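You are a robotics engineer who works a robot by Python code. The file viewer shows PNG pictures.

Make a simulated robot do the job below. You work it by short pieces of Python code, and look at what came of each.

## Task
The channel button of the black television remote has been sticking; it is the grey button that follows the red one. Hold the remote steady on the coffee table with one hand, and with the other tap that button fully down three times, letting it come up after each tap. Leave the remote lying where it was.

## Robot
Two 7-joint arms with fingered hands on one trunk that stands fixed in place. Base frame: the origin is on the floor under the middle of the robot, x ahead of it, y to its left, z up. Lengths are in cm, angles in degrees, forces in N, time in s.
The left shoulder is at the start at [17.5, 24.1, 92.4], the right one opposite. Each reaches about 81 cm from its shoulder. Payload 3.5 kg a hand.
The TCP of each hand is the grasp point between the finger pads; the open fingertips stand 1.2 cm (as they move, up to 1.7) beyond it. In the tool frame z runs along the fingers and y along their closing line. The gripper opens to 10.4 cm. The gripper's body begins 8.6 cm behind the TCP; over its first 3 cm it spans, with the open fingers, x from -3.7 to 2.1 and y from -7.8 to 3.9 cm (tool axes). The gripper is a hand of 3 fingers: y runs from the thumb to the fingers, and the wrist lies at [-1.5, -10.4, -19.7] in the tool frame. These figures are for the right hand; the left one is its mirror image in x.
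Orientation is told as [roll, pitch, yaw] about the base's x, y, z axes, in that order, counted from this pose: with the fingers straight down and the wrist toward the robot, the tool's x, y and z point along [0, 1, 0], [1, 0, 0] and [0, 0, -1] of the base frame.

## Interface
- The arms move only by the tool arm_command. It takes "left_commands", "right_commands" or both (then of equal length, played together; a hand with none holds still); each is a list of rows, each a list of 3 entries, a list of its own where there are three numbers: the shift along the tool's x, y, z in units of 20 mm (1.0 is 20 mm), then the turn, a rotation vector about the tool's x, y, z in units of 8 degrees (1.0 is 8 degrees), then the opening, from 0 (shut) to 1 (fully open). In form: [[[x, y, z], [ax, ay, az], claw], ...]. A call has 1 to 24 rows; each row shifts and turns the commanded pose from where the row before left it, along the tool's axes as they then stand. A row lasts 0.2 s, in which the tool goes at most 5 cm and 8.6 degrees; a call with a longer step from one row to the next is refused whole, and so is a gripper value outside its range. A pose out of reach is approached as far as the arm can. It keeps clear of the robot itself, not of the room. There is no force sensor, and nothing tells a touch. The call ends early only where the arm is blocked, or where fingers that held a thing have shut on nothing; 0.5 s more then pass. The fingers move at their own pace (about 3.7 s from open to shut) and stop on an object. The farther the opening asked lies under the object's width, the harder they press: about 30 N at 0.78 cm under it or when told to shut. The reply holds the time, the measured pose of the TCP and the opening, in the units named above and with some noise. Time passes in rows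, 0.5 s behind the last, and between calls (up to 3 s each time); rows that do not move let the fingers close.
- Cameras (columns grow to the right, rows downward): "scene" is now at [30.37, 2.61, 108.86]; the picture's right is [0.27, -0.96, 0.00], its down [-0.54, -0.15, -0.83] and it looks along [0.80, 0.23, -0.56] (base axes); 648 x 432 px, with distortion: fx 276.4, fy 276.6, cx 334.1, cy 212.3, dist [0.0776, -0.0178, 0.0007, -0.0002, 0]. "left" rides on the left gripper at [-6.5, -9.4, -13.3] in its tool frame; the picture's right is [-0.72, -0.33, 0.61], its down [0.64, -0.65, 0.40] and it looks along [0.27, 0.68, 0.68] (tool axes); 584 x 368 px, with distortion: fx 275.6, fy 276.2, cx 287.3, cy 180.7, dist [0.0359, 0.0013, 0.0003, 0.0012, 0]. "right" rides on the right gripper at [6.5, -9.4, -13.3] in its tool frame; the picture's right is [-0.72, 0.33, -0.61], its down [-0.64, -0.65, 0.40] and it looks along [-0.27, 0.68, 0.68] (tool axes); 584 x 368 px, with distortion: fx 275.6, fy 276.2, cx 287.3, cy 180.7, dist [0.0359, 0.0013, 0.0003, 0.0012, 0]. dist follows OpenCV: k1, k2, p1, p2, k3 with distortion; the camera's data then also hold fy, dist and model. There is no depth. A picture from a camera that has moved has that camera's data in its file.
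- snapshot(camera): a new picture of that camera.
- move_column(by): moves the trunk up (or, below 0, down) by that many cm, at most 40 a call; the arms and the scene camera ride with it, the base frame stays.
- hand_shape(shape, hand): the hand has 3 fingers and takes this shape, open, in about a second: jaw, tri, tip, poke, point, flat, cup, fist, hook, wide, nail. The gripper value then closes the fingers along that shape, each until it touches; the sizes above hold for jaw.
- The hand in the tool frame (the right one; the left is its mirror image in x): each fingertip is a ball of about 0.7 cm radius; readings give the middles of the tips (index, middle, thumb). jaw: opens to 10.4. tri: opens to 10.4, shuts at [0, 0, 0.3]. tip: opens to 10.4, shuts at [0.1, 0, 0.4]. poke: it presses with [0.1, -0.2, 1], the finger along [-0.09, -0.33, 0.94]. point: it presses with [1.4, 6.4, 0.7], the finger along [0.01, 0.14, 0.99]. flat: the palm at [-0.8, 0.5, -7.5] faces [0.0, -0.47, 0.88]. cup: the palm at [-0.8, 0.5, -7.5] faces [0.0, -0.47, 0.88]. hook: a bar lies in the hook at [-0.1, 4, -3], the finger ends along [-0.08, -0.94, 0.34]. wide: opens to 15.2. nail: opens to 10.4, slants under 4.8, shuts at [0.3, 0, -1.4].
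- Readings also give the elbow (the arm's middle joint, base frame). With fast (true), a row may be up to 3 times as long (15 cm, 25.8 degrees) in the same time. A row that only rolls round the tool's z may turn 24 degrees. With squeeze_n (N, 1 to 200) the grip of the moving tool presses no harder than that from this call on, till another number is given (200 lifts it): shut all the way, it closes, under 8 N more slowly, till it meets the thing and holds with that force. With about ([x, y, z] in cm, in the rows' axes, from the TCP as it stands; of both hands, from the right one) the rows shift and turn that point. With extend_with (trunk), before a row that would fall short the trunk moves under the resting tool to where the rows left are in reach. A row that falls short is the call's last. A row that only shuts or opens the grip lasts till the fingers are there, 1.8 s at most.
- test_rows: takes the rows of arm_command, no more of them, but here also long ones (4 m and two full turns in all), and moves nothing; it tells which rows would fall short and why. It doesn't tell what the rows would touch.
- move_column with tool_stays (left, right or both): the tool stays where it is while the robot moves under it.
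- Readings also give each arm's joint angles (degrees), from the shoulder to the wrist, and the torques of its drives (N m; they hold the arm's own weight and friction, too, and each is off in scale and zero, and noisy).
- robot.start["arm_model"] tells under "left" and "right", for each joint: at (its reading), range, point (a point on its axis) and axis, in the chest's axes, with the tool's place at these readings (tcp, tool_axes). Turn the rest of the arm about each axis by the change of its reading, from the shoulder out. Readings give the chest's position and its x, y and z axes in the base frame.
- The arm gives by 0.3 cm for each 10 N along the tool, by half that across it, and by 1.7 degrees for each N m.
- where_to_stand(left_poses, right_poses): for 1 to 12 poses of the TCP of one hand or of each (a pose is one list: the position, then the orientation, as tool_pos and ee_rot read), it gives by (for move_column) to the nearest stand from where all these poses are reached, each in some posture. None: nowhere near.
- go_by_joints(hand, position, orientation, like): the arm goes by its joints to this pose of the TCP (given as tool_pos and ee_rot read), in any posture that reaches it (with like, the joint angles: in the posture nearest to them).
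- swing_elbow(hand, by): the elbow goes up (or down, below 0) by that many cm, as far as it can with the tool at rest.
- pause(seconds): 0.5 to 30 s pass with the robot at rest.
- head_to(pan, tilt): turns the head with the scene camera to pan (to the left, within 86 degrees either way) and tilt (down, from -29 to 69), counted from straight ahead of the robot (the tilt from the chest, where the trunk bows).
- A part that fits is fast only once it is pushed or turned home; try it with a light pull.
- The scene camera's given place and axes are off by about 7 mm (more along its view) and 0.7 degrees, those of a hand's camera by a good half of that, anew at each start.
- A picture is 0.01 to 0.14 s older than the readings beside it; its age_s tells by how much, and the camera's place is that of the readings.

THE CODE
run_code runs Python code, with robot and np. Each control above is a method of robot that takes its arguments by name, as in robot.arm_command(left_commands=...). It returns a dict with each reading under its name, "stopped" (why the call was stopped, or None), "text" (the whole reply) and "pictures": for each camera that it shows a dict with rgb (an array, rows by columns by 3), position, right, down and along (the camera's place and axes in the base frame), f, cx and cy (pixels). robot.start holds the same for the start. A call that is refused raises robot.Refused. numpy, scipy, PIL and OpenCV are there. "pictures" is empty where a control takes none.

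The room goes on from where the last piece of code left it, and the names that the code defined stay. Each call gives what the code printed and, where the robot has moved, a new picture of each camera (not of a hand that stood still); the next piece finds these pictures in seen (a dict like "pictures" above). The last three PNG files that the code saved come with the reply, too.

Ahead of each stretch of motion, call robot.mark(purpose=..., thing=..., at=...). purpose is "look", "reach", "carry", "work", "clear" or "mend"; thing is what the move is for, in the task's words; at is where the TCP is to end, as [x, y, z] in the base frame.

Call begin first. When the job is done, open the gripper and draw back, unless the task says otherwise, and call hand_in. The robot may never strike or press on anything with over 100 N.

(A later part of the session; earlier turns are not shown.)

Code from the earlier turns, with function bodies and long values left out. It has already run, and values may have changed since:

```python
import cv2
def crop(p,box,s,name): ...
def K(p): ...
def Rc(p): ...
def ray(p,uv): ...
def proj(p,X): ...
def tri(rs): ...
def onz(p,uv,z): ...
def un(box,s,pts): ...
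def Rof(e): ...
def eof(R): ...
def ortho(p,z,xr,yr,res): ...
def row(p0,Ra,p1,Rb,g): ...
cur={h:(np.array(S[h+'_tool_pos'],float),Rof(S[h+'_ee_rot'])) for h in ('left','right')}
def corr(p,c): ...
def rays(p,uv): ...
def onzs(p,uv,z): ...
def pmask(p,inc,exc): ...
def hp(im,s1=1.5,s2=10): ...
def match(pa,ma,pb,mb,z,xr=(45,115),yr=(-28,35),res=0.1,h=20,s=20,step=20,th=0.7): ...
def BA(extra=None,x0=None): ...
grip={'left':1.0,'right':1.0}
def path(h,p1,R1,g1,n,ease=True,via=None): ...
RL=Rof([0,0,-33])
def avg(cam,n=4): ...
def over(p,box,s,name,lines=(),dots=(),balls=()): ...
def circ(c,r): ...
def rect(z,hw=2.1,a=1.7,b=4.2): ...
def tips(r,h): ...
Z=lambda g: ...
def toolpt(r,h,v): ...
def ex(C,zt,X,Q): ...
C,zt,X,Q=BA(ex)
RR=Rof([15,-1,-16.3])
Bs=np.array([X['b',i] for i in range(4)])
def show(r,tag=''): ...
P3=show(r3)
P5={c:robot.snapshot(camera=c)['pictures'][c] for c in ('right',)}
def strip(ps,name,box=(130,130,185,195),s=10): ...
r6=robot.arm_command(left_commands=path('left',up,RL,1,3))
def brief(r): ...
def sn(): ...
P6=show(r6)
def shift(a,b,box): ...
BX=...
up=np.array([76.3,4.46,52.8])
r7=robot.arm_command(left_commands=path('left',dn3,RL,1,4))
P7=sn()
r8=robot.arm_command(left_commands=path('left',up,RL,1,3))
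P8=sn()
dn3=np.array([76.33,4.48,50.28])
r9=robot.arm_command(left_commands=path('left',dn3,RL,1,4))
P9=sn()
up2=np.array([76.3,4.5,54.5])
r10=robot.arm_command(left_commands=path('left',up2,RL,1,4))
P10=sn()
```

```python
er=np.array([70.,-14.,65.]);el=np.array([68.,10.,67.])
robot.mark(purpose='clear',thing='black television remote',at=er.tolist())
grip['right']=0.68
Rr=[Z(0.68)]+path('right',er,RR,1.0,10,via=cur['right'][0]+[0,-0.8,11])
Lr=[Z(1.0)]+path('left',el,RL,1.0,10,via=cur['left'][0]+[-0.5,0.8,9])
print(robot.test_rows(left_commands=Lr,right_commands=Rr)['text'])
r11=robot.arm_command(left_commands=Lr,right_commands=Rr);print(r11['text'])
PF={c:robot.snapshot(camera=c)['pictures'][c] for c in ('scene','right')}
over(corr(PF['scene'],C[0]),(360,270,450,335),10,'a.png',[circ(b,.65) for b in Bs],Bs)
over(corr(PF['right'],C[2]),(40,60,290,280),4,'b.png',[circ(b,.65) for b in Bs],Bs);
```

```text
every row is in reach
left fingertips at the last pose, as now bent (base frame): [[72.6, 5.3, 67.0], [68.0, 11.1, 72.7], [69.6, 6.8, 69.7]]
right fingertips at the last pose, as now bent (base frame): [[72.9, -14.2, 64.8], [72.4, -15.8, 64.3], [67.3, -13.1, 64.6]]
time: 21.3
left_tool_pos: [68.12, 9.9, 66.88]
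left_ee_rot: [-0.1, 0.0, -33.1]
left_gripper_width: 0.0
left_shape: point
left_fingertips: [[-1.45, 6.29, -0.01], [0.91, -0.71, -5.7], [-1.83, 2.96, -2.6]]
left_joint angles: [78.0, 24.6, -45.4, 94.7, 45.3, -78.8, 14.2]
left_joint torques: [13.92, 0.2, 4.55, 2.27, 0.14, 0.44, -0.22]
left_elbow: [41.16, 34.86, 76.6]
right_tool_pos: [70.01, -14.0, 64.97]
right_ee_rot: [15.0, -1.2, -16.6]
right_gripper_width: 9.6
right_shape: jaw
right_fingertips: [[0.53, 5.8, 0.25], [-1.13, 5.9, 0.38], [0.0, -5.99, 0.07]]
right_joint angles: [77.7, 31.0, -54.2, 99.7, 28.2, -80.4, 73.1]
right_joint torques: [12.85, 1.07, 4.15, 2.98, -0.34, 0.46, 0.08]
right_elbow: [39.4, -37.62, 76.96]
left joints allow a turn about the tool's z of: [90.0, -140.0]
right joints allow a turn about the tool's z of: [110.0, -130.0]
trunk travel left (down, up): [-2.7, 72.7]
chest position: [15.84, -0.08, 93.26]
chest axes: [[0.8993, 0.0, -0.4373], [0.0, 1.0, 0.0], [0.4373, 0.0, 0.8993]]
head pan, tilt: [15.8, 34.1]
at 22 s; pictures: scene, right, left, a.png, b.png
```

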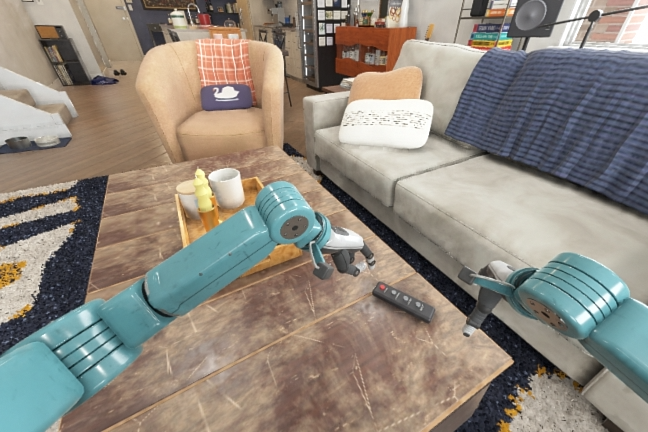

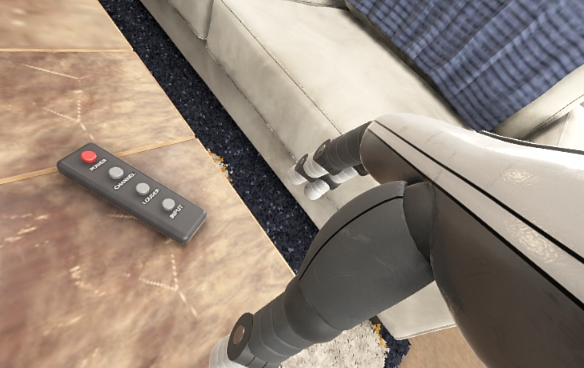

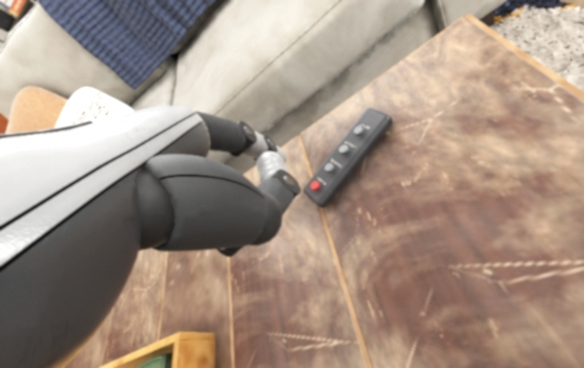

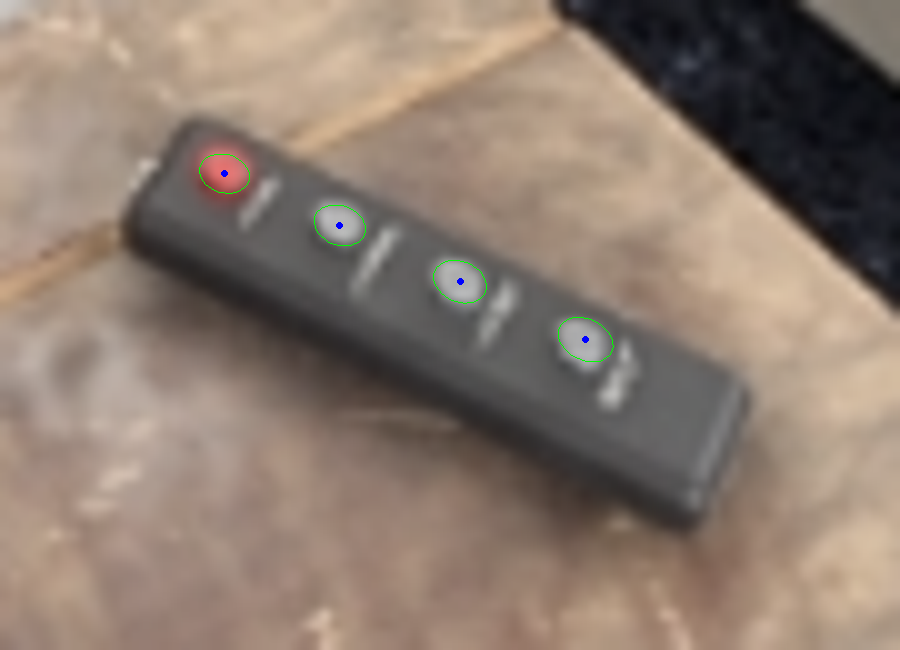

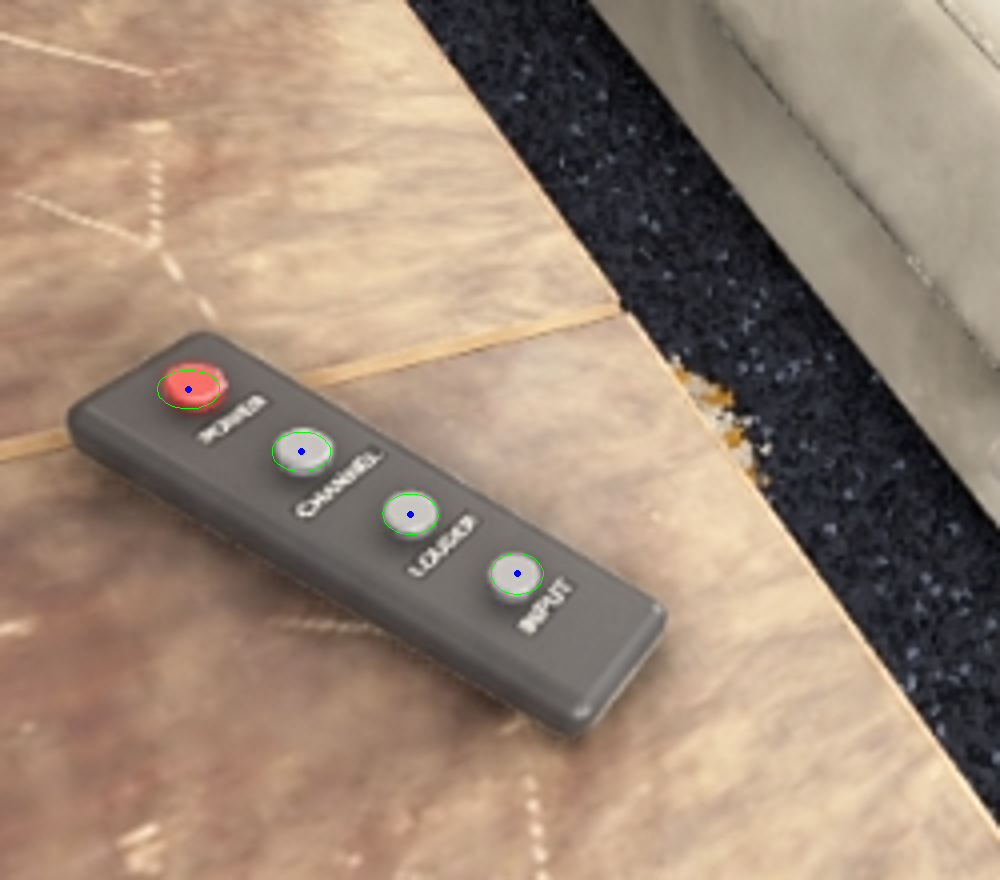

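Request:
hand_in()

```text
Handed in.
```

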